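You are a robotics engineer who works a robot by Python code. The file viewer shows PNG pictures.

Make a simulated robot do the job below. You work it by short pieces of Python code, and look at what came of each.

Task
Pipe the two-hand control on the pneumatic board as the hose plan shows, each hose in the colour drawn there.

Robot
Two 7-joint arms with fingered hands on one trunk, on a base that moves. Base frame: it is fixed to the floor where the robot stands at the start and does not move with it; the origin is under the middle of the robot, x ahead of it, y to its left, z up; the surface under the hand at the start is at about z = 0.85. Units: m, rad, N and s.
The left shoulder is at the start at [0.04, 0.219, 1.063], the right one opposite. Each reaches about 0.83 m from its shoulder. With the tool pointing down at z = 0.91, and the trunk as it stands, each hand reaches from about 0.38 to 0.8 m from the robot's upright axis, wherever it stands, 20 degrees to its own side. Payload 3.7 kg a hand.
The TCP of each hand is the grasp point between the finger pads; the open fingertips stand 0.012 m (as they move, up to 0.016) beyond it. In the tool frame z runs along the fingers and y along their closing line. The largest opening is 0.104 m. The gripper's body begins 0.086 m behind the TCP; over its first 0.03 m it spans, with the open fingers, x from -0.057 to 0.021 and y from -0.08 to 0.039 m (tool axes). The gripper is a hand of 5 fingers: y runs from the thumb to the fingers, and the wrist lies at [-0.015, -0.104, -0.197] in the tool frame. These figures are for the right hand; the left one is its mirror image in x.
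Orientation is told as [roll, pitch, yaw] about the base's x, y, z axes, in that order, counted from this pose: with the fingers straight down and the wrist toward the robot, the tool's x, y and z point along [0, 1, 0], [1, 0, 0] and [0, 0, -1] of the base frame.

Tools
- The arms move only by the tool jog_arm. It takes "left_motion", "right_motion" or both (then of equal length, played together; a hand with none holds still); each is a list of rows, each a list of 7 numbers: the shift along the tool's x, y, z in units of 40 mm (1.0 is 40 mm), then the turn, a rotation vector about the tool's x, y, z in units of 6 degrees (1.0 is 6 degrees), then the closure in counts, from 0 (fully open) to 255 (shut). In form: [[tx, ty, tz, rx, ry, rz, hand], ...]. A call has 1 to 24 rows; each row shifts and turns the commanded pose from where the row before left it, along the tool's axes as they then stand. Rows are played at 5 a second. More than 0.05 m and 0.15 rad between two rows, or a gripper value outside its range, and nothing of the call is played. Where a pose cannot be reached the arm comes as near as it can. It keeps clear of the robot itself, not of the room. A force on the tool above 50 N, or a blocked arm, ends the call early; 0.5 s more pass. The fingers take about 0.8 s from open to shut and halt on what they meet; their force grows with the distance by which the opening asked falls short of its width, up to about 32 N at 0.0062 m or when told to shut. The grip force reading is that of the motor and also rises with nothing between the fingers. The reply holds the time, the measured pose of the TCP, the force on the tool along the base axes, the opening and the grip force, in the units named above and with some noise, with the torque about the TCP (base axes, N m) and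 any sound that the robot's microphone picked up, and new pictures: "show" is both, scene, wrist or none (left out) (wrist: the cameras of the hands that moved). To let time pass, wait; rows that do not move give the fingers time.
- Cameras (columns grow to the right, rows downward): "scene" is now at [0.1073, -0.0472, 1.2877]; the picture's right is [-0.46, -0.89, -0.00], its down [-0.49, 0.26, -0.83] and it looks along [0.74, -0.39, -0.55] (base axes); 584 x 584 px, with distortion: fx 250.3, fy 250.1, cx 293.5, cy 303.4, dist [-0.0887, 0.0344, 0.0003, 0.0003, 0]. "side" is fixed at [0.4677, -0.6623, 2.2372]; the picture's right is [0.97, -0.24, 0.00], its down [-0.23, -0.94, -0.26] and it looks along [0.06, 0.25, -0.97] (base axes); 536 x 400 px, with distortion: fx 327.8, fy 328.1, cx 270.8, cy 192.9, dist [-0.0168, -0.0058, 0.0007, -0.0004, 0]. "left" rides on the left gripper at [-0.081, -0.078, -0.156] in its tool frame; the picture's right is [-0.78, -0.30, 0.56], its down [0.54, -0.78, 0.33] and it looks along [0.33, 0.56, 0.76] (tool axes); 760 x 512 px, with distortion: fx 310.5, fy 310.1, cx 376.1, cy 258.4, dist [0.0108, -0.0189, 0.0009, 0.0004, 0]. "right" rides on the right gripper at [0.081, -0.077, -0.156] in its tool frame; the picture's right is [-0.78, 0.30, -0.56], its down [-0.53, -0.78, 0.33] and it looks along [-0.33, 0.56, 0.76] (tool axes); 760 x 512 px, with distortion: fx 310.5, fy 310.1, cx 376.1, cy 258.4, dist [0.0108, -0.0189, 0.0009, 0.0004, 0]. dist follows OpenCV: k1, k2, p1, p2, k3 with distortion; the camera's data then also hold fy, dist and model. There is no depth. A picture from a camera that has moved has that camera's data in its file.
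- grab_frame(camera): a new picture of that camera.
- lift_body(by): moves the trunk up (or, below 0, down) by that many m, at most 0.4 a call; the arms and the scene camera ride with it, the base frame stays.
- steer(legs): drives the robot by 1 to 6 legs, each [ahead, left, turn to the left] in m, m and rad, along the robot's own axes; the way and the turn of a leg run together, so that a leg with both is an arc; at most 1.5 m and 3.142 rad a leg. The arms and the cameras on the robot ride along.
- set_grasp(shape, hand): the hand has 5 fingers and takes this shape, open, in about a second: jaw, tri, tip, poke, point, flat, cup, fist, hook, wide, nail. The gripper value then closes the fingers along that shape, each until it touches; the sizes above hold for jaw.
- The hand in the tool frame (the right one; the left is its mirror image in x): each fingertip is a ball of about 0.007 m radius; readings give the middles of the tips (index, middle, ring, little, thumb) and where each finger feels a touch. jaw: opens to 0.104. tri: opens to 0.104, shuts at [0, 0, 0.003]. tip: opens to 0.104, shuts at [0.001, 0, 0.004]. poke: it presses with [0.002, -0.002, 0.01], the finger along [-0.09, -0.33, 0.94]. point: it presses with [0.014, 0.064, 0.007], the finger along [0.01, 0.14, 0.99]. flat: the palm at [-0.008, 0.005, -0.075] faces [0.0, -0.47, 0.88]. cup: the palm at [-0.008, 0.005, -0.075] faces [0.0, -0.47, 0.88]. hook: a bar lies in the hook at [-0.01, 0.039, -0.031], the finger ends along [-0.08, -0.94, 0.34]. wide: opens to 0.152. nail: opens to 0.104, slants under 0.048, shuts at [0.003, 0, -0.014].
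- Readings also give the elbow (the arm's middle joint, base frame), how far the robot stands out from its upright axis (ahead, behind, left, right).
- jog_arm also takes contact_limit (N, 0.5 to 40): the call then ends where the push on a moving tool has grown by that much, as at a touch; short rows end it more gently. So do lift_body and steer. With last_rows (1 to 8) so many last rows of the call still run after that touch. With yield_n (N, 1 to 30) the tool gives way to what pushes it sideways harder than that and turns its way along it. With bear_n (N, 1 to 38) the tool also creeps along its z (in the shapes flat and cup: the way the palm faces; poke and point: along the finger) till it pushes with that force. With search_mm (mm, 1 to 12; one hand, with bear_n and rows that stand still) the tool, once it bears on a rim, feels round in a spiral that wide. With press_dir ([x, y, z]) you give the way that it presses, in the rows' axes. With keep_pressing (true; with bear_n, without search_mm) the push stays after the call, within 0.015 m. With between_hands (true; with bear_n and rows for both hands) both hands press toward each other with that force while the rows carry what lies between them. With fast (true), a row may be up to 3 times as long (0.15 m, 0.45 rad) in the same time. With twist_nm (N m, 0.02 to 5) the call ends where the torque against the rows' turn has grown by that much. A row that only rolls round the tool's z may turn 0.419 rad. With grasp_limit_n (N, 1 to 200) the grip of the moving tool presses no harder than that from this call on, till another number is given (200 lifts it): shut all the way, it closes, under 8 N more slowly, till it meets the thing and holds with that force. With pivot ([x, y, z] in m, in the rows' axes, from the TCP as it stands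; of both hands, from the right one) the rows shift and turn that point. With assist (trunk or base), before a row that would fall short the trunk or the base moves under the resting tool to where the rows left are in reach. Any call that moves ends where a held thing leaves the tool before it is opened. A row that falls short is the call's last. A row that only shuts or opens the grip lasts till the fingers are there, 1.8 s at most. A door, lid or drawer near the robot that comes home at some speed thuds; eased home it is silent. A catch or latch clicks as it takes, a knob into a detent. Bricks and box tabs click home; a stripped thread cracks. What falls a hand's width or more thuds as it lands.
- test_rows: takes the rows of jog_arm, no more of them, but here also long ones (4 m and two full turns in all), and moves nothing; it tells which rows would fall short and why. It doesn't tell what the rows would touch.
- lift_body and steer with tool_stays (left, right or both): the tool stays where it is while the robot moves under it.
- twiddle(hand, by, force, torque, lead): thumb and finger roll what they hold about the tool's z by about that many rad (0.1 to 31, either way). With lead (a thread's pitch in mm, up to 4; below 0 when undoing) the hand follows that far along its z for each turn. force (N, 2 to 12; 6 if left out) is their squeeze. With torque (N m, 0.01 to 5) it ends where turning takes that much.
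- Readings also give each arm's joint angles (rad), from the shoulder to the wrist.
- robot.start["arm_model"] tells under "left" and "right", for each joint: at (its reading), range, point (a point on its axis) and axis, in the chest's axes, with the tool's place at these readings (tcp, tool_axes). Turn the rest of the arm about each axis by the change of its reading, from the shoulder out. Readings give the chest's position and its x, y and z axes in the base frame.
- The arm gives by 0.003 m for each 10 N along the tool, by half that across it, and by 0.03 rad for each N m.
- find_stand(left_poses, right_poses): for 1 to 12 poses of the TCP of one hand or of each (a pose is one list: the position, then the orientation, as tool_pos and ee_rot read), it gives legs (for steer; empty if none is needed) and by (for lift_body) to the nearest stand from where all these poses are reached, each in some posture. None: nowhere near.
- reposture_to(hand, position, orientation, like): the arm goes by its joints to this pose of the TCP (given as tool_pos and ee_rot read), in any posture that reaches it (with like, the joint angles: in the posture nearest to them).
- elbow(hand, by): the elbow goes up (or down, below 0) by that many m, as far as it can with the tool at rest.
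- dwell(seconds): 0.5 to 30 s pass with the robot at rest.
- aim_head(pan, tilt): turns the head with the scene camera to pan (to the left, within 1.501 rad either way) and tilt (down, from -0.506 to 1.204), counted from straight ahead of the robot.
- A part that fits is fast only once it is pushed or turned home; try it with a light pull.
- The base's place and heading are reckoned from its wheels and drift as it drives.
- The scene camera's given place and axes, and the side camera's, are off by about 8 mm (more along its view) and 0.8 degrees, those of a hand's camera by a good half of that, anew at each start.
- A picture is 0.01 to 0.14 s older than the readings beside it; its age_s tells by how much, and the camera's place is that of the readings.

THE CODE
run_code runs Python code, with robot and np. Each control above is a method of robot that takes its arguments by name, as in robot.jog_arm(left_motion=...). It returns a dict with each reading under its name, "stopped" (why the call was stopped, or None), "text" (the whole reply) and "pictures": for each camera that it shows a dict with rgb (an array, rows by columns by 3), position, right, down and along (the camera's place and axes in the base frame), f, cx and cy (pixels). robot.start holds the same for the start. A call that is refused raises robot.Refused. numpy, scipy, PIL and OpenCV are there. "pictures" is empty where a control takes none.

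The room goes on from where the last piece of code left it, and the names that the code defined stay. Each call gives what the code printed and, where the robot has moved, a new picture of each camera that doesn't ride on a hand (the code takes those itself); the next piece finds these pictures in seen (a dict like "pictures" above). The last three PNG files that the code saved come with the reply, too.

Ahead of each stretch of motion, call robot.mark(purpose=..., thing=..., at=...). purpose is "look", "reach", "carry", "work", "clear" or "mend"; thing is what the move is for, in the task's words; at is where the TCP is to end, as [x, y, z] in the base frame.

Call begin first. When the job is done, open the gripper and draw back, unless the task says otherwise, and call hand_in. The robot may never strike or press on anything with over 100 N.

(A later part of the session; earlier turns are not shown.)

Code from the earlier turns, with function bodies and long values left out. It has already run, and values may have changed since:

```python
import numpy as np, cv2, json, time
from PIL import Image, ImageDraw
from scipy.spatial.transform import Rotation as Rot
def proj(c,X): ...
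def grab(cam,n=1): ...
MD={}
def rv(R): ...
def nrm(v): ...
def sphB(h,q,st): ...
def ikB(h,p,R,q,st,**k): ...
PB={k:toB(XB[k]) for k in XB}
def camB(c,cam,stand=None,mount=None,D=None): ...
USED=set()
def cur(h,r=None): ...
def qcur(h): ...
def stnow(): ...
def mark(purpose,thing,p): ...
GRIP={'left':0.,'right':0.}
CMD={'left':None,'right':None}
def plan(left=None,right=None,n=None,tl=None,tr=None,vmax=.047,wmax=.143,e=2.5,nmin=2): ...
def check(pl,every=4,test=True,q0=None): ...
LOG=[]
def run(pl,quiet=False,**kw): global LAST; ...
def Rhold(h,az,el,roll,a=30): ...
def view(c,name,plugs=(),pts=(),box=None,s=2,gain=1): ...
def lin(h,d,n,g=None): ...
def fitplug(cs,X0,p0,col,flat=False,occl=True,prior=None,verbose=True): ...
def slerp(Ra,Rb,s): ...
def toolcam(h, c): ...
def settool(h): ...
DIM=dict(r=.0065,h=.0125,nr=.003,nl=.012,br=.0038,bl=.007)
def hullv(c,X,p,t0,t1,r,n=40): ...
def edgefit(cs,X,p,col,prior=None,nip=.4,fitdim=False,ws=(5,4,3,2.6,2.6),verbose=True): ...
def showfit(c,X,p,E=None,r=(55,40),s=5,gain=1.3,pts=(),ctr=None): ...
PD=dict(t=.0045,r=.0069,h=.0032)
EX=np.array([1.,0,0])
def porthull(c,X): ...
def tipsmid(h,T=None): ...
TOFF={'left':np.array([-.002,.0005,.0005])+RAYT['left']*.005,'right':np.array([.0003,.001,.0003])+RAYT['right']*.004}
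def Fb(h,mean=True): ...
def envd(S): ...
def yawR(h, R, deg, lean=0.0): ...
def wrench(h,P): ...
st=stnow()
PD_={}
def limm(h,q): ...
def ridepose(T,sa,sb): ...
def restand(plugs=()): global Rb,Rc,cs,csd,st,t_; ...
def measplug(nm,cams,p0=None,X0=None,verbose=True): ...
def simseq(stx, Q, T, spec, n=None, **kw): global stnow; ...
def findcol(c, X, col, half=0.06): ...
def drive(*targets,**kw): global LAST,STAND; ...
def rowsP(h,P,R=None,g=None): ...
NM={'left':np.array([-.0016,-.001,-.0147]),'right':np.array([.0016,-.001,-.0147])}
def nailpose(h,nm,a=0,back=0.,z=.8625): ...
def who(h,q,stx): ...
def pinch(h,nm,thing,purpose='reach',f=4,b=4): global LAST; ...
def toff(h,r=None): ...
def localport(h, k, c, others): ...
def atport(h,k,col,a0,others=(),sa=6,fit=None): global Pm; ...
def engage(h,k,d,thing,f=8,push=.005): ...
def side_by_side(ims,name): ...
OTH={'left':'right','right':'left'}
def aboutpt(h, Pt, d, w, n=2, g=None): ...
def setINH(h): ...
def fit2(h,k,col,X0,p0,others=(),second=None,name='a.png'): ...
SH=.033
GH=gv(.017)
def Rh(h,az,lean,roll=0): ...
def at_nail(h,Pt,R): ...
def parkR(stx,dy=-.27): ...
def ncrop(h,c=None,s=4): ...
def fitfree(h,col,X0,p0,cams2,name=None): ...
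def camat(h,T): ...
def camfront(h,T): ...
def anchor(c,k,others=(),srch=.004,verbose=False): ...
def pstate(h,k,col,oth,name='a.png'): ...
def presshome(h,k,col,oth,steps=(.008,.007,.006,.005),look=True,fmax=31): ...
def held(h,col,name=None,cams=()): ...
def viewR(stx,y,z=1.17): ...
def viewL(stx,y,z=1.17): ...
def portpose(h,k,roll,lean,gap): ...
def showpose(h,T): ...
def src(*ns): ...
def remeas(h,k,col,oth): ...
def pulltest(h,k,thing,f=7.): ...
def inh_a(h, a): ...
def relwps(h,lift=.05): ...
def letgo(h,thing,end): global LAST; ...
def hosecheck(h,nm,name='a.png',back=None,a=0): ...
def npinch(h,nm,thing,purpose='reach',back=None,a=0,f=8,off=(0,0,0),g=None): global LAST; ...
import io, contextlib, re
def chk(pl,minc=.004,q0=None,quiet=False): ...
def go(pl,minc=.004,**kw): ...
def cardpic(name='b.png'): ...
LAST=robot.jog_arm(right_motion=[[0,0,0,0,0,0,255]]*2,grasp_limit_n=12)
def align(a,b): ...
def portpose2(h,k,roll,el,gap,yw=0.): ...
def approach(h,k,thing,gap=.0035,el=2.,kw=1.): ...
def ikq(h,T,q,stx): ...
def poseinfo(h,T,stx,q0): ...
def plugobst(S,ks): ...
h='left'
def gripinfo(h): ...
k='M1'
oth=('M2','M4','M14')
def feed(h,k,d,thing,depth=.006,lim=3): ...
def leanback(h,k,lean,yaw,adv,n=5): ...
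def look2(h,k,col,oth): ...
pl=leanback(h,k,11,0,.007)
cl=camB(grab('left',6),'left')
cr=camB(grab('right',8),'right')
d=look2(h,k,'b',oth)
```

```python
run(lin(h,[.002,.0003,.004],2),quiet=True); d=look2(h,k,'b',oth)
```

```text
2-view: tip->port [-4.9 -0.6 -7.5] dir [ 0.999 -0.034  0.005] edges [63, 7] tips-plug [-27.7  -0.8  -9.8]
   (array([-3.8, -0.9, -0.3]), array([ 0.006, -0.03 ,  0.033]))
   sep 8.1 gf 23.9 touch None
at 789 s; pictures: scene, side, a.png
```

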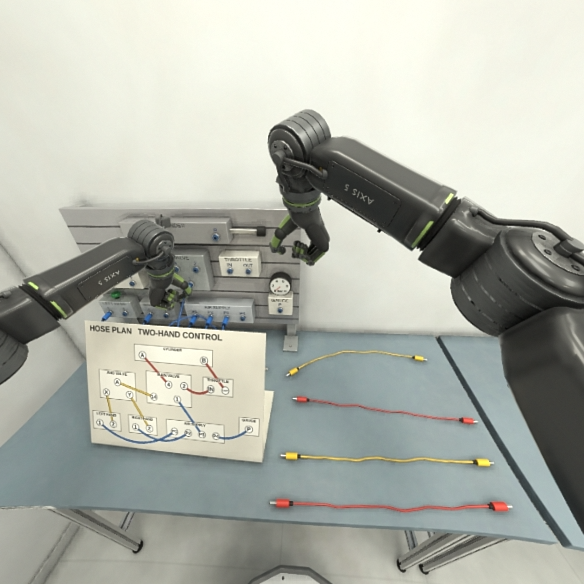

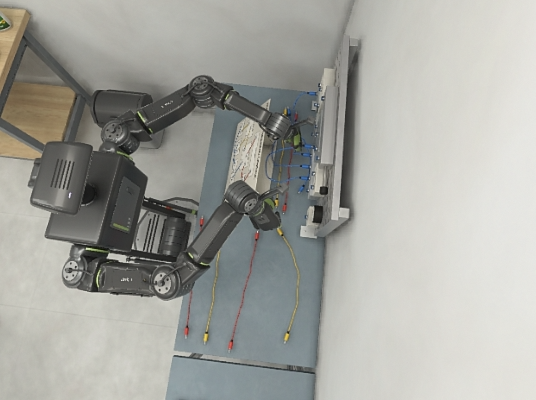

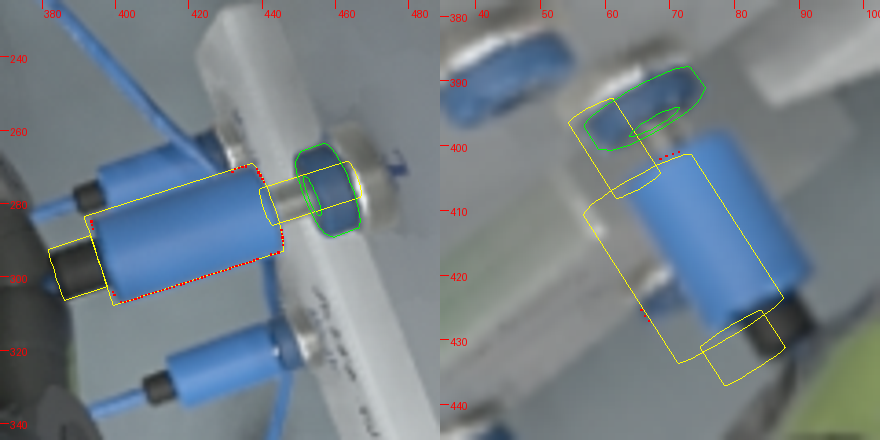

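```python
def fit2(h,k,col,X0,p0,others=(),second=None,name='a.png'):
    c0_=grab(h,4); T=toolcam(h,c0_); CMD[h]=T; ca=anchor(camB(c0_,h),k,others); o=second or OTH[h]; cb=anchor(camB(grab(o,6),o),k,others); ca['dark']=50; cb['dark']=70; cb['hue']=.5; ca['hue']=.8
    pr=lambda X,p:np.r_[(X-X0)/.004,(p-p0)/.15]*.5; cands=[]
    for cams_ in ([ca],[ca,cb],None):
        try:
            X,p=(X0,p0) if cams_ is None else fitplug(cams_,X0,p0,col,prior=lambda X,p:pr(X,p)*2,verbose=False)
            X,p,E=edgefit([ca,cb],X,p,col,prior=pr,nip=0,verbose=False,ws=(5,4,4,3,2.6,2.6)); cands.append((len(E[0][1])+2.5*len(E[1][1]),X,p,E))
            if len(E[1][1])>=42 and len(E[0][1])>=80: break
        except Exception as e: print('   fit fail',e)
    _,X,p,E=max(cands,key=lambda c:c[0])
    tip=X+p*(DIM['h']+DIM['nl']); d=PB[k]-tip; fit2.X,fit2.p,fit2.c,fit2.n=X,p,(ca,cb),[len(e[1]) for e in E]
    print('   2-view: tip->port',(d*1000).round(1),'dir',p.round(3),'edges',[len(e[1]) for e in E],'tips-plug',((tipsmid(h,T)-X)*1000).round(1))
    ims=[]
    for c,e in zip((ca,cb),E):
        r=int(np.linalg.norm(proj(c,X+EX*.02)[0]-proj(c,X)[0])*1.5)+4; ctr=X+EX*.006; s=220/r
        im=showfit(c,X,p,e,r=(r,r),s=s,ctr=ctr,gain=1.4); b=proj(c,ctr)[0].round()-r; dr=ImageDraw.Draw(im)
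        for V in (porthull(c,PB[k])[0],hullv(c,PB[k],EX,0,1e-5,PD['h'])[0]): V=(V+.5-b)*s; dr.line([tuple(v) for v in np.vstack([V,V[:1]])],fill=(0,255,0))
        ims.append(im)
    side_by_side(ims,name); return d
fit2.X,fit2.p=PB[k]-EX*.020,EX.copy(); d=look2(h,k,'b',oth)
```

```text
2-view: tip->port [-6.  -0.2  0.4] dir [ 0.999 -0.028 -0.028] edges [67, 58] tips-plug [-28.8  -0.3  -2.7]
   (array([-3.8, -0.9, -0.3]), array([ 0.006, -0.03 ,  0.033]))
   sep 8.1 gf 23.9 touch None
at 789 s; pictures: a.png
```

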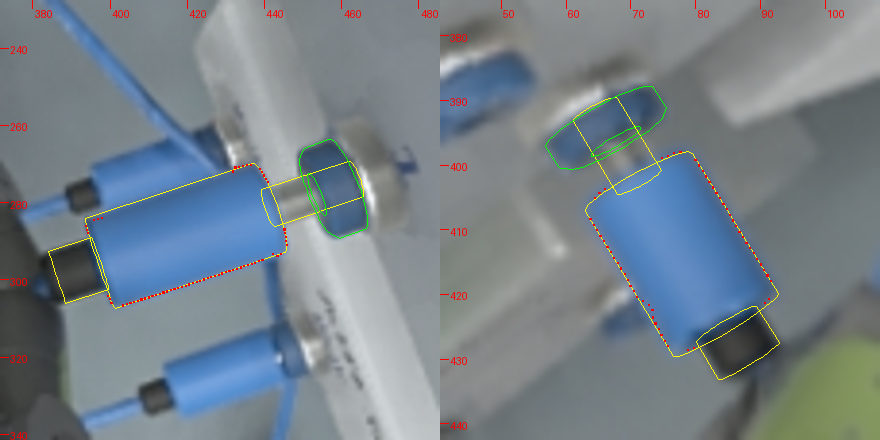

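```python
def finish(h,k,col,oth,thing,steps=(.008,.007,.005,.004)):
    mark('work',thing+' into '+k,CMD[h][0]+EX*.015)
    ok=presshome(h,k,col,oth,steps=steps); d=look2(h,k,col,oth)
    if ok and d[0]<-.0115:
        pulltest(h,k,thing+' in '+k,f=6); d=look2(h,k,col,oth); F_,_=wrench(h,PB[k])
        if d[0]<-.0113 and F_[0]>4: USED.add(k); print(k,'HOLDS')
    return ok
finish(h,k,'b',oth,'third blue hose plug')
```

```text
step 0 [-0.6 -0.5] [-11.5  -0.8  -1. ] [ 0.044 -0.049  0.022] NO TOUCH ['heard: snap']
   2-view: tip->port [-12.6  -0.2   0.2] dir [ 1.    -0.011  0.026] edges [57, 52] tips-plug [-27.2  -0.2  -3.3]
   (array([-11.5,  -0.8,  -1. ]), array([ 0.044, -0.049,  0.022]))
   sep 7.3 gf 24.0 touch None
   pull [ 5.6 -0.2  1. ] []
   2-view: tip->port [-12.9  -0.2  -0. ] dir [1.    0.003 0.001] edges [66, 52] tips-plug [-33.5  -0.8  -2.5]
   (array([ 5.6, -0.2,  1. ]), array([-0.017,  0.118,  0.044]))
   sep 7.6 gf 24.5 touch None
M1 HOLDS
at 791 s; pictures: scene, side, a.png
```

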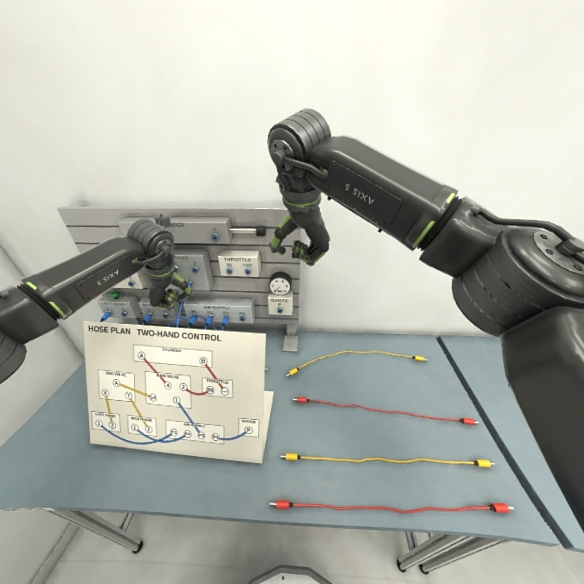

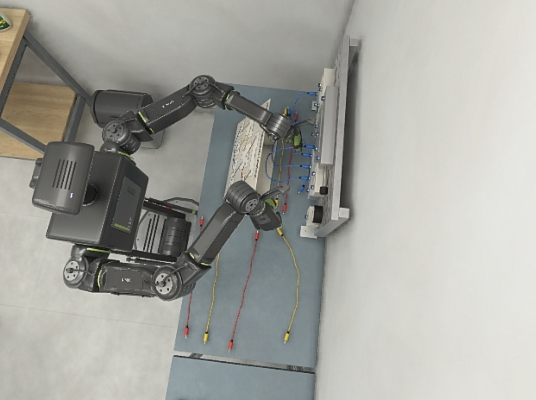

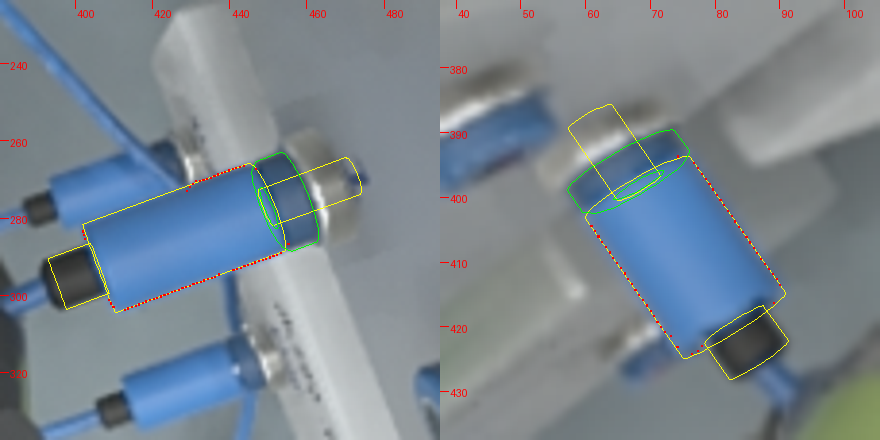

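```python
cr=camB(grab('right',4),'right'); cs=camB(grab('scene',3),'scene'); csd=camB(grab('side',3),'side')
measplug('y3a',[cr,cs]); r=findcol(cr,np.array([-.04,-.72,.857]),'y'); measplug('y3b',[cr,cs,csd],X0=r[0],p0=nrm([-.3,-1,0]))
Q={x:qcur(x) for x in ('left','right')}; T={x:CMD[x] for x in Q}; stx=st
GR,RR=nailpose('right','y3a',back=SH); print(GR)
WL=(np.array([-.14,-.10,1.19]),Rhold('left',-45,0,15,10))
Q1,T1=simseq(stx,Q,T,dict(left=relwps('left')+[WL+(GH,)],right=[(np.array([-.08,-.41,1.12]),slerp(T['right'][1],RR,.6),GH),(GR+[0,-.01,.1],RR,GH),(GR+[0,0,.022],RR,GH)]))
HR=(np.array([-.12,-.36,1.145]),Rhold('right',55,0,25,8))
Q2,T2=simseq(stx,Q1,T1,dict(right=[(GR+[-.01,0,.06],RR,255),(np.array([-.13,-.365,1.03]),slerp(RR,HR[1],.5),255),HR+(255,)]))
PB['tmp']=np.array([-.095,-.535,.857]); PD_['tmp']=nrm([.2,-1,0]); GL,RL=nailpose('left','tmp',back=SH)
Rm=Rhold('left',-75,0,0,0)
for wp in ([(np.array([-.265,-.2,1.09]),slerp(WL[1],Rm,.7),GH),(np.array([-.27,-.35,1.0]),Rm,GH),(np.array([-.21,-.47,.93]),RL,GH),(GL+[0,0,.022],RL,GH)],):
    Q3,T3=simseq(stx,Q2,T2,dict(left=wp))
```

```text
y3a [ -83.  -333.7  857. ] az 130.2 moved 1.6
y3b [ -11.8 -739.4  857. ] az -102.8 moved 1.4
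[-0.062 -0.36   0.848]
rows 22
left card 0.051 gus 0.140 board 0.022 table 0.222 wall 0.126 other 0.186 chest 0.183 -err -0.000 lim 0.273
right card 0.052 gus 0.113 board 0.037 table 0.008 wall 0.116 other 0.186 chest 0.094 -err -0.006 lim 0.025
    {'l': ([1.84, 0.81, -1.43, 1.5, -1.79, 1.73, -1.63], 82), 'r': ([1.42, 0.14, -1.94, 0.92, -1.57, 0.52, -2.98], 107)}
rows 17
right card 0.038 gus 0.118 board 0.037 table 0.017 wall 0.121 other 0.117 chest 0.098 -err -0.004 lim 0.025
    {'r': ([1.98, 0.09, -1.89, 1.01, -1.28, 1.43, -1.6], 115)}
rows 18
left card 0.004 gus 0.072 board 0.117 table 0.009 wall 0.177 other 0.081 chest 0.051 -err -0.005 lim 0.049
    {'l': ([1.21, -0.35, -1.57, 0.6, -2.52, 1.17, -1.75], 77)}
at 791 s; pictures: none, as the robot has not moved
```

```python
import time
def evalpath(stx,Q,T,spec,n=None,**kw):
    global stnow
    sv=(dict(CMD),stnow); CMD.update(T); stnow=lambda:stx; f=io.StringIO()
    try:
        with contextlib.redirect_stdout(f): pl=plan(**spec,n=n,**kw); Q2=check(pl,0,test=False,q0=Q)
    finally: CMD.update(sv[0]); stnow=sv[1]
    M={}
    for l in f.getvalue().split('\n'):
        m=dict((a,float(b)) for a,b in re.findall(r'([a-z\-]+) (-?\d+\.\d+)',l))
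        if 'card' in m: M[l.split()[0]]=m
    T2=dict(T); T2.update({x:(pl[x]['P'][-1],pl[x]['R'][-1]) for x in pl}); return M,pl,Q2,T2
t0=time.time(); M,pl,_,_=evalpath(stx,Q2,T2,dict(left=wp)); print(time.time()-t0,M)
print(MD['left']['rng'],MD['right']['rng'])
# per-row detail
def detail(stx,Q,T,spec,h):
    M,pl,_,_=evalpath(stx,Q,T,spec); q=Q[h]
    for P_,R_ in zip(pl[h]['P'],pl[h]['R']):
        q,e=ikB(h,P_,R_,q,stx); S=sphB(h,q,stx); d=envd(S); print(P_.round(3),q.round(2),'e %.3f card %.3f'%(e,d['card']),who(h,q,stx)[0])
detail(stx,Q2,T2,dict(left=wp),'left')
```

```text
0.3322279453277588 {'left': {'card': 0.004, 'gus': 0.072, 'board': 0.117, 'table': 0.009, 'wall': 0.177, 'other': 0.081, 'chest': 0.051, '-err': -0.005, 'lim': 0.049}}
[[-1.152  2.967]
 [-0.401  2.566]
 [-2.566  2.566]
 [ 0.035  2.513]
 [-2.862  2.862]
 [-2.007  2.007]
 [-3.002  3.002]] [[-1.152  2.967]
 [-0.401  2.566]
 [-2.566  2.566]
 [ 0.035  2.513]
 [-2.862  2.862]
 [-2.007  2.007]
 [-3.002  3.002]]
[-0.14 -0.1   1.19] [ 1.84  0.81 -1.43  1.5  -1.79  1.73 -1.63] e 0.000 card 0.080 26
[-0.15  -0.104  1.185] [ 1.83  0.83 -1.43  1.56 -1.79  1.73 -1.61] e 0.000 card 0.071 26
[-0.177 -0.115  1.17 ] [ 1.82  0.88 -1.44  1.73 -1.8   1.73 -1.56] e 0.000 card 0.050 18
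[-0.212 -0.135  1.148] [ 1.8   0.92 -1.45  1.94 -1.82  1.72 -1.49] e 0.000 card 0.026 18
[-0.241 -0.157  1.127] [ 1.77  0.92 -1.47  2.09 -1.86  1.72 -1.43] e 0.000 card 0.031 18
[-0.26  -0.181  1.105] [ 1.75  0.88 -1.5   2.19 -1.92  1.72 -1.37] e 0.000 card 0.033 22
[-0.266 -0.208  1.084] [ 1.71  0.8  -1.54  2.23 -1.99  1.71 -1.32] e 0.000 card 0.027 22
[-0.267 -0.239  1.063] [ 1.68  0.68 -1.59  2.22 -2.06  1.72 -1.27] e 0.000 card 0.017 22
[-0.269 -0.275  1.042] [ 1.64  0.55 -1.63  2.18 -2.12  1.73 -1.22] e 0.000 card 0.007 22
[-0.27  -0.313  1.021] [ 1.61  0.42 -1.67  2.12 -2.17  1.74 -1.17] e 0.000 card 0.004 36
[-0.27  -0.348  1.001] [ 1.57  0.3  -1.7   2.03 -2.22  1.74 -1.15] e 0.000 card 0.011 48
[-0.264 -0.384  0.982] [ 1.53  0.19 -1.73  1.92 -2.25  1.71 -1.15] e 0.000 card 0.043 48
[-0.249 -0.421  0.963] [ 1.5   0.08 -1.75  1.75 -2.28  1.65 -1.19] e 0.000 card 0.075 60
[-0.228 -0.453  0.945] [ 1.46 -0.02 -1.76  1.57 -2.3   1.57 -1.26] e 0.000 card 0.105 10
[-0.205 -0.473  0.926] [ 1.43 -0.09 -1.78  1.4  -2.32  1.49 -1.32] e 0.000 card 0.094 10
[-0.177 -0.487  0.907] [ 1.39 -0.16 -1.79  1.2  -2.33  1.39 -1.4 ] e 0.000 card 0.085 10
[-0.141 -0.498  0.888] [ 1.34 -0.26 -1.8   0.92 -2.32  1.27 -1.53] e 0.000 card 0.081 10
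[-0.113 -0.501  0.874] [ 1.3  -0.35 -1.8   0.65 -2.3   1.15 -1.66] e 0.000 card 0.084 10
[-0.103 -0.501  0.87 ] [ 1.21 -0.35 -1.57  0.6  -2.52  1.17 -1.75] e 0.005 card 0.079 10
at 791 s; pictures: none, as the robot has not moved
```

```python
def nailposeaz(h,nm,az,a=0,back=None):
    G,R=nailpose(h,nm,a=a,back=SH if back is None else back); m=G+R@(NM[h]+TOFF[h]*.7); R2=Rh(h,az,a,0); return m-R2@(NM[h]+TOFF[h]*.7),R2
stx=(-.695,-.43,0.,st[3]); Q={x:qcur(x) for x in ('left','right')}; T={x:CMD[x] for x in Q}
WL=(np.array([-.14,-.06,1.20]),Rhold('left',-45,0,15,10))
Q0,T0=simseq(st,Q,T,dict(left=relwps('left')+[WL+(GH,)])); T0={x:ridepose(T0[x],st,stx) for x in T0}
GR,RR=nailposeaz('right','y3a',122)
Q1,T1=simseq(stx,Q0,T0,dict(right=[(np.array([-.08,-.41,1.12]),slerp(T0['right'][1],RR,.6),GH),(GR+[0,-.01,.1],RR,GH),(GR+[0,0,.022],RR,GH)]))
HR=(np.array([-.13,-.37,1.145]),Rhold('right',60,0,20,8))
Q2,T2=simseq(stx,Q1,T1,dict(right=[(GR+[-.01,0,.05],RR,255),(np.array([-.16,-.375,.99]),slerp(RR,HR[1],.4),255),HR+(255,)]))
PB['tmp']=np.array([-.08,-.545,.857]); PD_['tmp']=nrm([.25,-1,0]); GL,RL=nailpose('left','tmp',back=SH)
wp=[(np.array([-.265,-.22,1.12]),slerp(WL[1],Rm,.7),GH),(np.array([-.28,-.36,1.03]),Rm,GH),(np.array([-.21,-.48,.94]),RL,GH),(GL+[0,0,.022],RL,GH)]
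Q3,T3=simseq(stx,Q2,T2,dict(left=wp))
print('uncross')
CL=(np.array([-.16,-.33,1.27]),Rhold('left',-20,0,25,22)); CR_=(np.array([-.13,-.58,1.27]),Rhold('right',20,0,25,22))
Q4,T4=simseq(stx,Q3,T3,dict(left=[(GL+[-.02,0,.05],RL,255),(np.array([-.22,-.46,.98]),RL,255),(np.array([-.28,-.36,1.06]),Rm,255),(np.array([-.26,-.32,1.16]),slerp(Rm,CL[1],.4),255),CL+(255,)],
   right=[(HR[0]+[.01,-.01,.02],HR[1],255),(HR[0]+[.02,-.06,.07],slerp(HR[1],CR_[1],.2),255),(np.array([-.11,-.53,1.25]),slerp(HR[1],CR_[1],.6),255),CR_+(255,)]))
```

```text
rows 13
left card 0.052 gus 0.142 board 0.022 table 0.225 wall 0.126 other 0.160 chest 0.183 -err -0.000 lim 0.275
    {'l': ([1.86, 0.87, -1.43, 1.45, -1.79, 1.73, -1.74], 81)}
rows 21
right card 0.038 gus 0.101 board 0.036 table 0.008 wall 0.118 other 0.142 chest 0.088 -err -0.000 lim 0.236
    {'r': ([1.28, -0.03, -1.64, 0.74, -1.96, 0.7, -2.77], 87)}
rows 14
right card 0.026 gus 0.105 board 0.038 table 0.016 wall 0.121 other 0.095 chest 0.091 -err -0.000 lim 0.268
    {'r': ([1.74, -0.01, -1.4, 0.99, -1.81, 1.67, -1.58], 86)}
rows 18
left card 0.027 gus 0.109 board 0.121 table 0.008 wall 0.162 other 0.063 chest 0.069 -err -0.000 lim 0.182
    {'l': ([1.31, -0.22, -1.78, 0.74, -2.32, 1.15, -1.65], 93)}
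uncross
rows 20
left card 0.048 gus 0.140 board 0.146 table 0.016 wall 0.167 other 0.078 chest 0.073 -err -0.000 lim 0.054
right card 0.094 gus 0.218 board 0.102 table 0.283 wall 0.174 other 0.078 chest 0.093 -err -0.000 lim 0.097
    {'l': ([1.91, 0.44, -1.27, 1.45, -1.71, 1.95, -0.77], 81), 'r': ([1.89, 0.51, -1.27, 1.36, -1.76, 1.91, -0.94], 79)}
at 791 s; pictures: none, as the robot has not moved
```

```python
letgo('left','third blue hose at M1',WL[0]); go(plan(left=relwps('left')+[WL+(GH,)]),quiet=True)
mark('reach','first yellow hose',GR+[0,0,.022]); drive((-.695,-.43,0.)); restand(); settool('left'); settool('right')
h='right'; go(plan(right=[(np.array([-.08,-.41,1.12]),slerp(CMD[h][1],RR,.6),GH),(GR+[0,-.01,.1],RR,GH),(GR+[0,0,.022],RR,GH)]))
hosecheck(h,'y3a'); view(camB(grab('left',2),'left'),'b.png',s=1.3,gain=1.4)
```

```text
rows 13
left card 0.055 gus 0.143 board 0.019 table 0.225 wall 0.124 other 0.157 chest 0.181 -err -0.000 lim 0.273
stand [-0.693 -0.431 -0.001  1.236] None []
  stand fit n 25 shift [ 0.4 -0.3 -1.2] rms 0.17
  st [-0.693 -0.431 -0.002  1.236]
rows 21
right card 0.038 gus 0.101 board 0.036 table 0.008 wall 0.118 other 0.139 chest 0.088 -err -0.000 lim 0.249
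  ! right joints allow a turn about the tool's z of: [0.873, 0.0]
r p [ -63.5 -359.   870.9] F [ 0.3 -0.6  0.7] T [0.03 0.01 0.  ] w 0.0185 gf 0 q [ 1.29 -0.01 -1.66  0.79 -1.97  0.7  -2.72] sw 89 dev [-1.4  0.8  1.1] 0.4deg
y3a [ -83.5 -334.2  856.9] az 130.3 moved 0.7
  to go [  1.2  -1.5 -23.4] turn 8.2
at 803 s; pictures: scene, side, a.png, b.png
```

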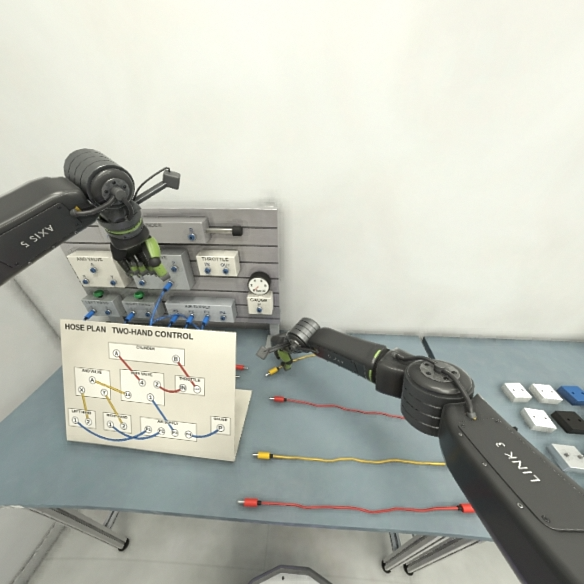

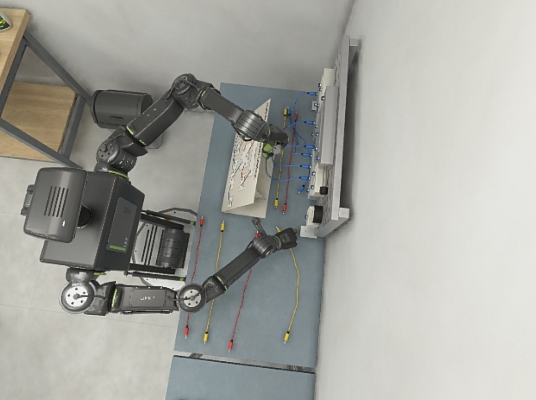

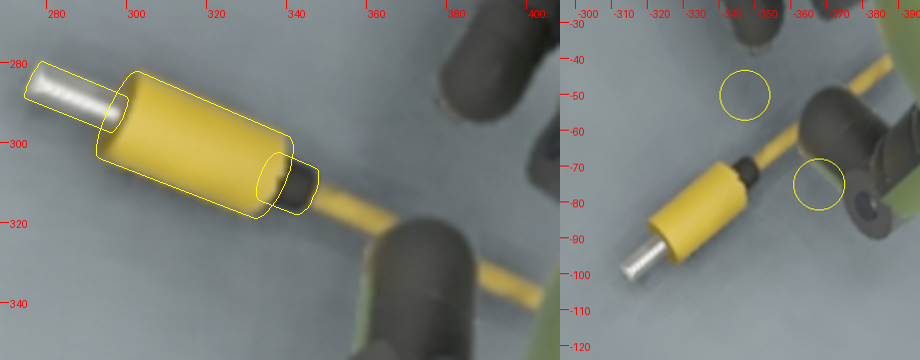

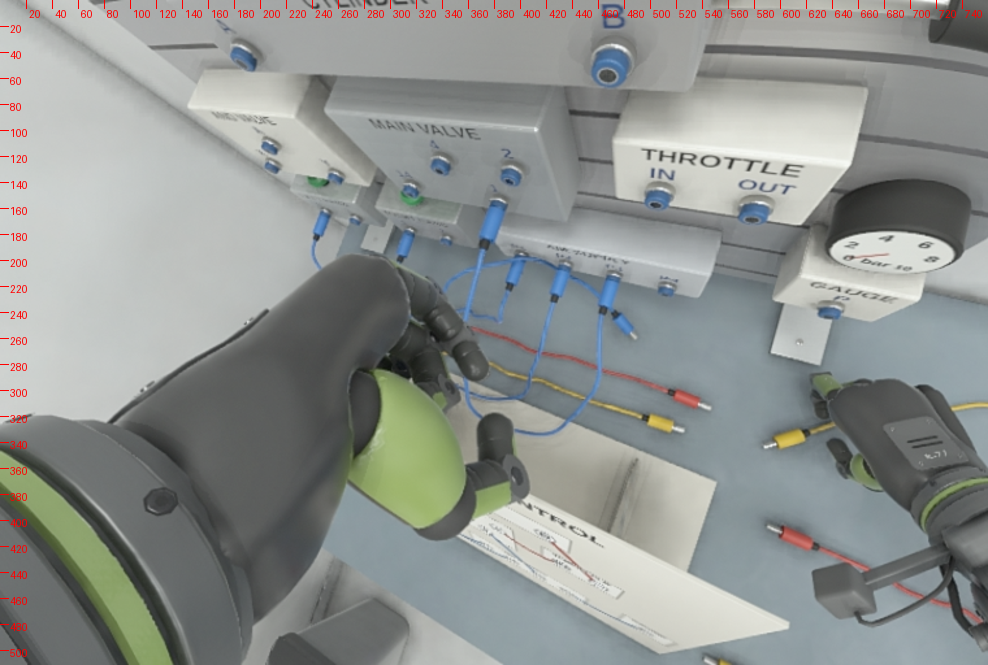

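```python
def npinch(h,nm,thing,purpose='reach',back=None,a=0,f=8,off=(0,0,0),g=None,az=None):
    global LAST
    G,R=nailpose(h,nm,a=a,back=SH if back is None else back) if az is None else nailposeaz(h,nm,az,a,back)
    G=G+np.array(off); mark(purpose,thing,G+[0,0,-.003]); g=GRIP[h] if g is None else g
    pl=plan(**{h:[(G+[0,0,.006],R,g),(G+[0,0,-.009],R,g)]},n=7,e=.5,**{'t'+h[0]:[.43,1]})
    LAST=robot.jog_arm(**{h+'_motion':pl[h]['rows'].tolist()},contact_limit=3); LOG.append(LAST); GRIP[h]=g
    tz=lambda:((cur(h)[0]+np.array(LAST[h+'_fingertips'])[[0,4]]@R.T)[:,2]*1000).round(1); s='  down: %s %s %s'%(tz(),Fb(h),'stopped' if LAST['stopped'] else 'NO STOP')
    if tz().min()>863: print(s); CMD[h]=None; raise RuntimeError('stopped high')
    LAST=robot.jog_arm(**{h+'_motion':[[0,0,0,0,0,0,g]]*2+[[0,0,0,0,0,0,255]]},grasp_limit_n=f,bear_n=3,press_dir=(R.T@[0,0,-1]).tolist()); GRIP[h]=255; LOG.append(LAST)
    c_=settool(h); print(s,' shut:',tz(),Fb(h),'gf',LAST[h+'_gripper_force']); return c_
c_=npinch(h,'y3a','first yellow hose',az=124); gripinfo(h); ncrop(h,c_).save('b.png')
p_,R_=CMD[h]; mark('carry','first yellow hose, lift the first end',HR[0])
go(plan(right=[(p_+[-.002,0,.012],R_,255),(p_+[-.02,-.003,.06],R_,255)],n=5),quiet=True); held(h,'y','a.png'); gripinfo(h)
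```

```text
down: [857.7 859.4] [-1.   0.7  0.4] stopped  shut: [857.5 859.3] [0.4 0.3 1.8] gf 8.2
   sep 14.4 gf 8.2 touch [[0.0075, 0.0083, -0.0076], None, None, None, None]
rows 5
right card 0.038 gus 0.095 board 0.041 table -0.014 wall 0.118 other 0.222 chest 0.085 -err -0.000 lim 0.131
  plug in tool [34.   3.4 -5.5] a 8.2 yaw 4.8 boot end - pads [10.9  2.1  2.5] [102]
   sep 13.6 gf 7.9 touch None
at 810 s; pictures: scene, side, b.png, a.png
```

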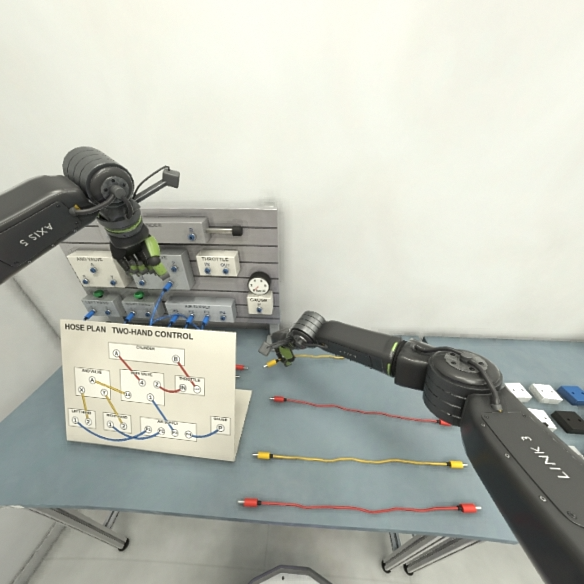

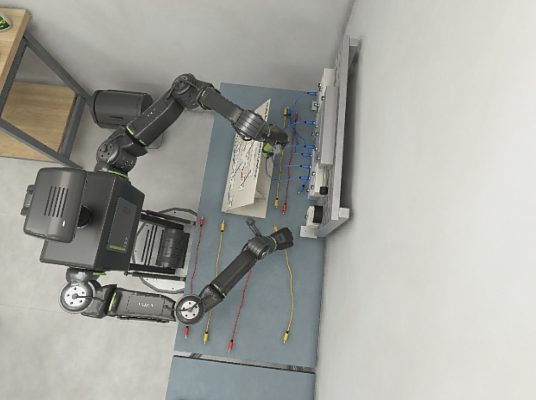

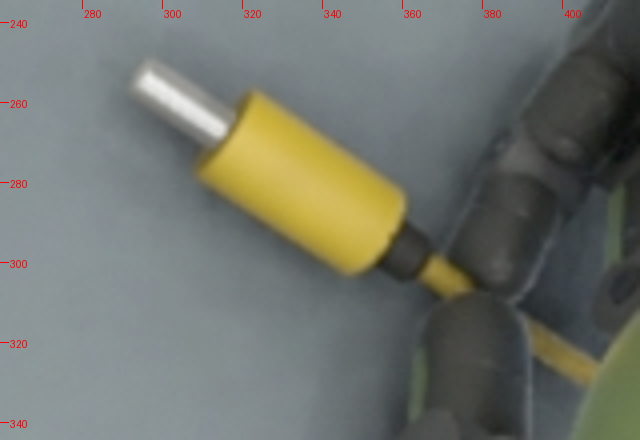

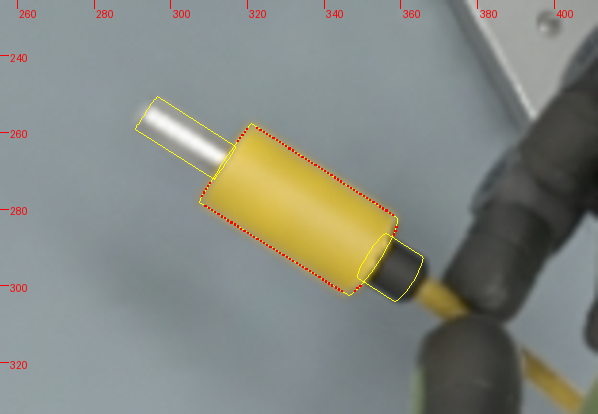

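```python
p_,R_=CMD[h]; go(plan(right=[(np.array([-.15,-.375,1.0]),slerp(R_,HR[1],.35),255),(np.array([-.16,-.365,1.09]),slerp(R_,HR[1],.75),255),HR+(255,)]))
cs=camB(grab('scene',3),'scene'); csd=camB(grab('side',3),'side'); cr=camB(grab('right',3),'right'); view(cr,'a.png',s=1.3,gain=1.4); view(cs,'b.png',box=(200,200,500,480),s=3); gripinfo(h)
```

```text
rows 11
right card 0.033 gus 0.133 board 0.060 table 0.049 wall 0.145 other 0.098 chest 0.097 -err -0.000 lim 0.347
  ! right joints allow a turn about the tool's z of: [0.524, -1.222]
r p [-129.3 -369.9 1143.3] F [ 0.2 -0.7 -0.4] T [ 0.02  0.02 -0.01] w 0.0001 gf 8 q [ 1.76  0.   -1.44  1.01 -1.77  1.66 -1.56] sw 89 dev [ 0.7  0.1 -1.7] 0.2deg
   sep 13.6 gf 8.0 touch None
at 813 s; pictures: scene, side, a.png, b.png
```

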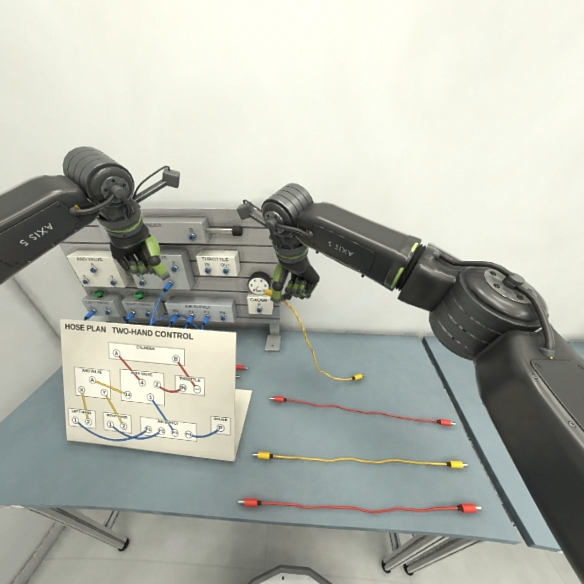

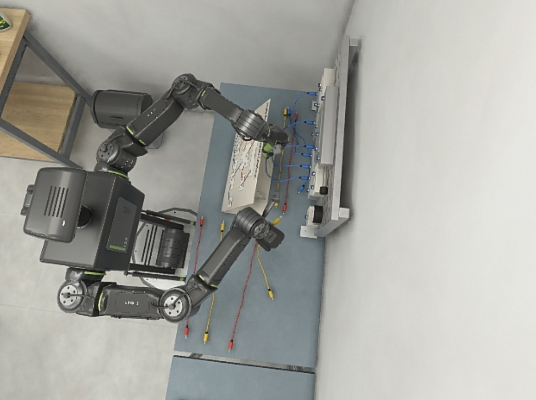

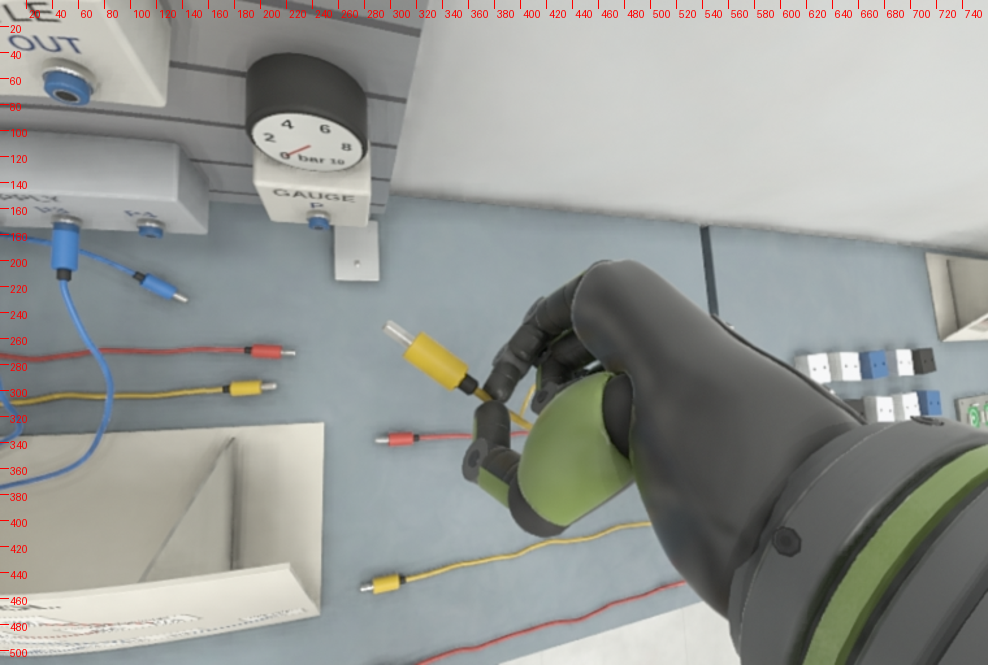

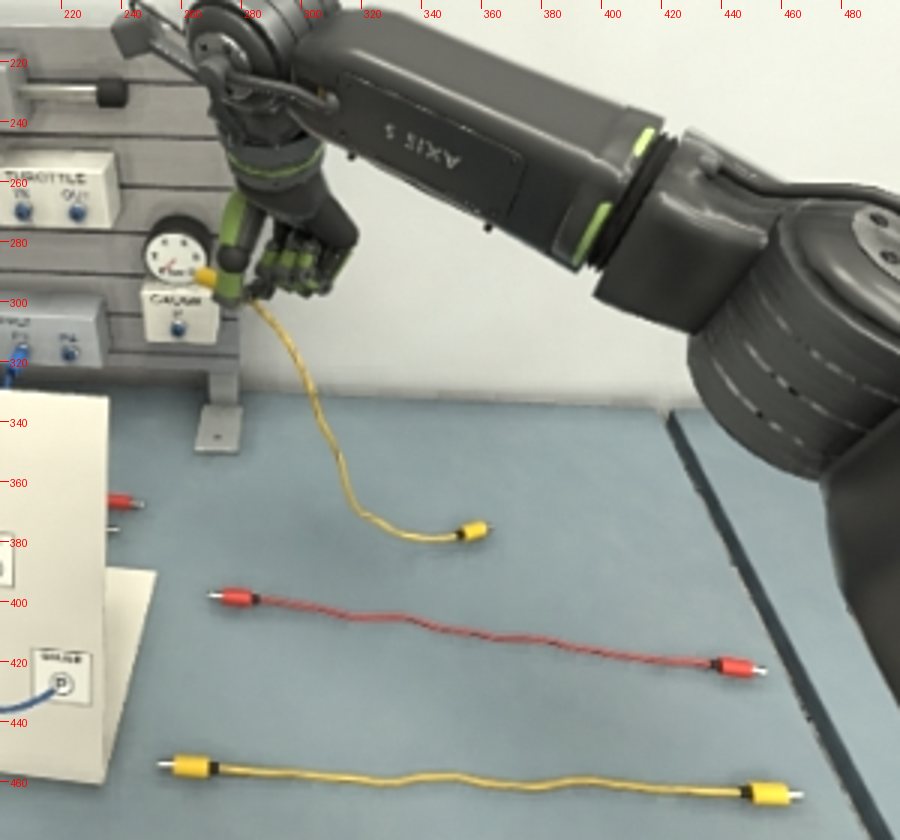

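```python
r=findcol(csd,np.array([-.1,-.58,.857]),'y'); X,p=measplug('y3b',[csd,cs],X0=r[0],p0=nrm([.4,-1,0]))
GL,RL=nailpose('left','y3b',back=SH); print(GL)
Q={x:qcur(x) for x in ('left','right')}; T={x:CMD[x] for x in Q}
HR2=(HR[0]+[.01,-.015,-.03],HR[1])
wp=[(np.array([-.265,-.22,1.12]),slerp(T['left'][1],Rm,.7),GH),(np.array([-.28,-.36,1.03]),Rm,GH),(np.array([-.225,-.50,.94]),RL,GH),(GL+[-.02,-.01,.035],RL,GH),(GL+[0,0,.022],RL,GH)]
Q3,T3=simseq(st,Q,T,dict(left=wp)); Q3,T3=simseq(st,Q3,T3,dict(right=[HR2+(255,)]))
```

```text
y3b [ -91.7 -588.   857. ] az -66.8 moved 1.3
[-0.106 -0.557  0.848]
rows 19
left card 0.027 gus 0.107 board 0.117 table 0.009 wall 0.183 other 0.065 chest 0.048 -err -0.009 lim 0.025
    {'l': ([1.2, -0.38, -1.57, 0.59, -2.54, 1.29, -1.58], 77)}
rows 2
right card 0.094 gus 0.202 board 0.096 table 0.249 wall 0.179 other 0.104 chest 0.098 -err -0.000 lim 0.380
    {'r': ([1.71, 0.03, -1.47, 1.03, -1.8, 1.6, -1.57], 89)}
at 813 s; pictures: none, as the robot has not moved
```

```python
for az in (-76,-80):
  for a in (0,6):
    GL,RL=nailposeaz('left','y3b',az,a)
    wp=[(np.array([-.265,-.22,1.12]),slerp(T['left'][1],Rm,.7),GH),(np.array([-.28,-.36,1.03]),Rm,GH),(np.array([-.225,-.50,.94]),RL,GH),(GL+[-.02,-.01,.035],RL,GH),(GL+[0,0,.022],RL,GH),(GL,RL,GH)]
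    print(az,a); Q3,T3=simseq(st,Q,T,dict(left=wp))
```

```text
-76 0
rows 19
left card 0.027 gus 0.108 board 0.117 table -0.014 wall 0.178 other 0.065 chest 0.046 -err -0.002 lim 0.031
    {'l': ([1.16, -0.37, -1.57, 0.55, -2.57, 1.16, -1.71], 76)}
-76 6
rows 19
left card 0.027 gus 0.109 board 0.117 table -0.014 wall 0.179 other 0.066 chest 0.059 -err -0.000 lim 0.119
    {'l': ([1.24, -0.28, -1.78, 0.71, -2.39, 1.07, -1.54], 90)}
-80 0
rows 19
left card 0.027 gus 0.108 board 0.117 table -0.014 wall 0.178 other 0.065 chest 0.052 -err -0.000 lim 0.052
    {'l': ([1.24, -0.35, -1.8, 0.59, -2.34, 1.08, -1.7], 91)}
-80 6
rows 19
left card 0.027 gus 0.108 board 0.117 table -0.014 wall 0.178 other 0.066 chest 0.062 -err -0.000 lim 0.150
    {'l': ([1.24, -0.25, -1.78, 0.75, -2.39, 1.04, -1.59], 90)}
at 813 s; pictures: none, as the robot has not moved
```

```python
h='left'; GL,RL=nailposeaz('left','y3b',-77,4); mark('reach','first yellow hose, second end',GL+[0,0,.022])
wp=[(np.array([-.265,-.22,1.12]),slerp(T['left'][1],Rm,.7),GH),(np.array([-.28,-.36,1.03]),Rm,GH),(np.array([-.225,-.50,.94]),RL,GH),(GL+[-.02,-.01,.035],RL,GH),(GL+[0,0,.022],RL,GH)]
go(plan(left=wp,right=[(HR[0]+[0,0,-.001],HR[1],255),HR2+(255,)],tr=[.72,1]))
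hosecheck(h,'y3b',a=4); view(camB(grab('left',2),'left'),'b.png',s=1.3,gain=1.4)
```

```text
rows 19
left card 0.027 gus 0.107 board 0.117 table 0.008 wall 0.178 other 0.063 chest 0.059 -err -0.000 lim 0.099
right card 0.090 gus 0.202 board 0.096 table 0.249 wall 0.179 other 0.063 chest 0.096 -err -0.000 lim 0.354
  ! left joints allow a turn about the tool's z of: [1.047, -0.175]
  ! right joints allow a turn about the tool's z of: [0.524, -1.222]
l p [-107.9 -555.8  873.8] F [-0.1 -0.  -0.3] T [0.03 0.   0.04] w 0.0180 gf 0 q [ 1.29 -0.26 -1.73  0.79 -2.38  1.16 -1.57] sw 89 dev [-2.3  1.3  4.1] 0.3deg
r p [-120.3 -383.9 1114.7] F [ 0.6 -0.3 -0.5] T [ 0.01 -0.01  0.  ] w 0.0001 gf 9 q [ 1.72  0.03 -1.47  1.03 -1.79  1.61 -1.57] sw 89 dev [-0.3  1.1 -0.3] 0.3deg
y3b [ -93.3 -587.7  856.9] az -61.0 moved 1.7
  to go [ -4.1  -2.2 -26.6] turn 16.0
at 818 s; pictures: scene, side, a.png, b.png
```

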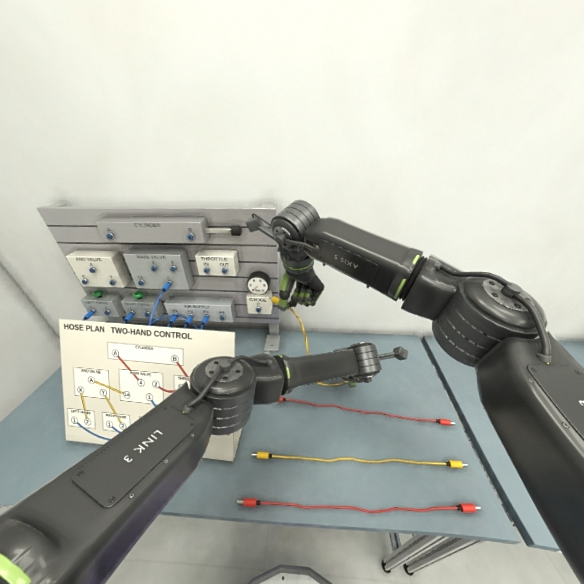

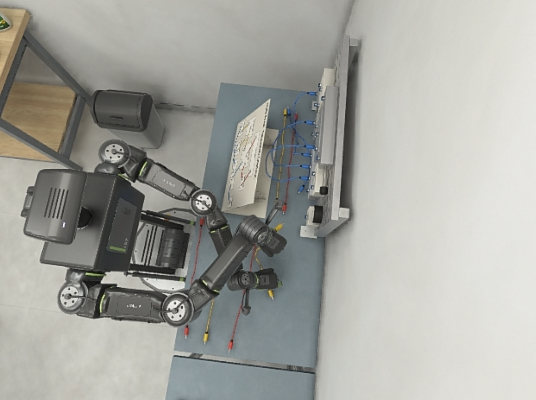

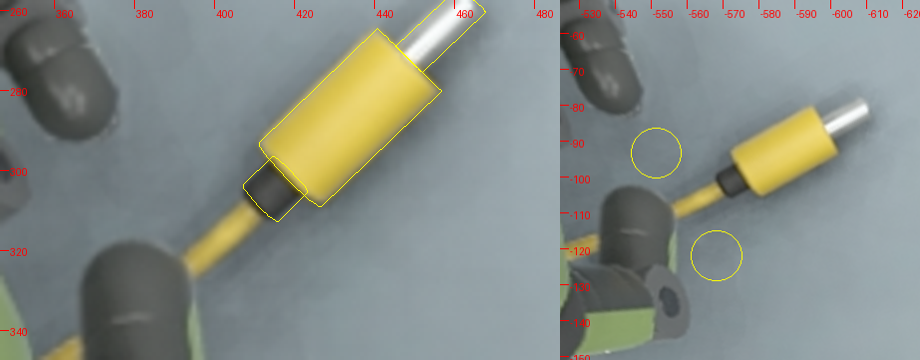

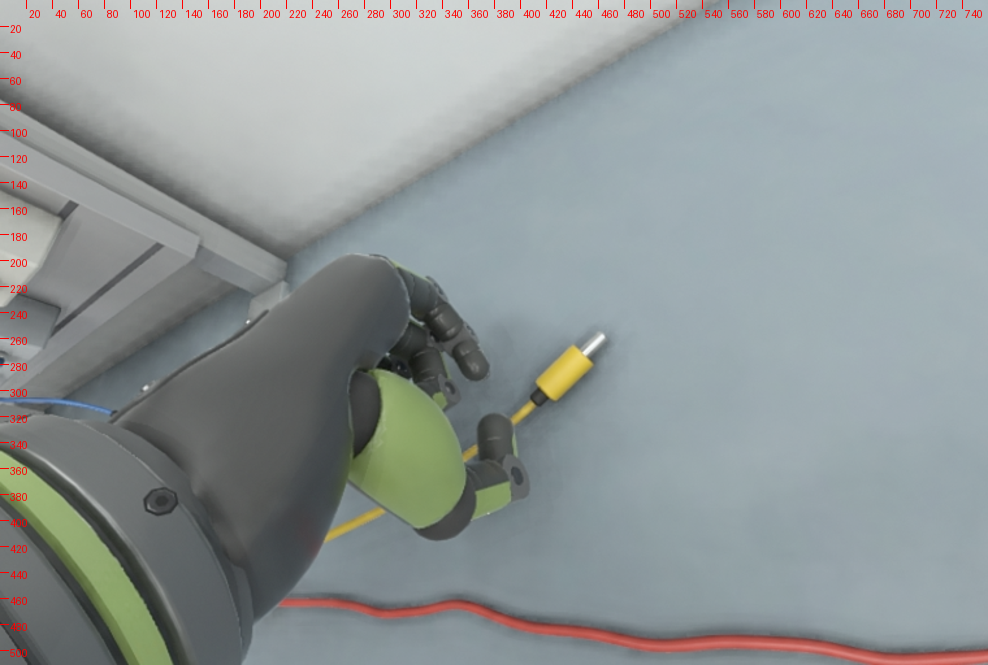

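```python
G_,R_=nailposeaz('left','y3b',-70,5); q,e=ikB('left',G_+[0,0,-.006],R_,qcur('left'),st); print(e,limm('left',q))
assert e<.002 and limm('left',q)>.04
c_=npinch(h,'y3b','first yellow hose, second end',az=-70,a=5,back=.0325); gripinfo(h); ncrop(h,c_).save('b.png')
p_,R_=CMD[h]; mark('carry','first yellow hose to R2 and AY',CL[0])
go(plan(left=[(p_+[-.002,.001,.012],R_,255),(p_+[-.025,.012,.05],R_,255)],n=4),quiet=True); held(h,'y','a.png'); gripinfo(h)
```

```text
8.800588121659871e-06 0.04917646296718858
  down: [856.7 857.7] [ 0.3 -0.3  0.3] stopped  shut: [856.8 857.6] [0.3 0.1 2. ] gf 2.1
   sep 16.1 gf 2.1 touch [[-0.0059, 0.0038, -0.0072], None, None, None, [0.0015, -0.0101, -0.008]]
rows 4
left card 0.096 gus 0.143 board 0.194 table -0.012 wall 0.186 other 0.101 chest 0.052 -err -0.000 lim 0.060
  plug in tool [-32.3  -7.9  -1.6] a 12.6 yaw -12.1 boot end - pads [-7.6 -1.2  5.3] [109]
   sep 11.7 gf 8.1 touch None
at 825 s; pictures: scene, side, b.png, a.png
```

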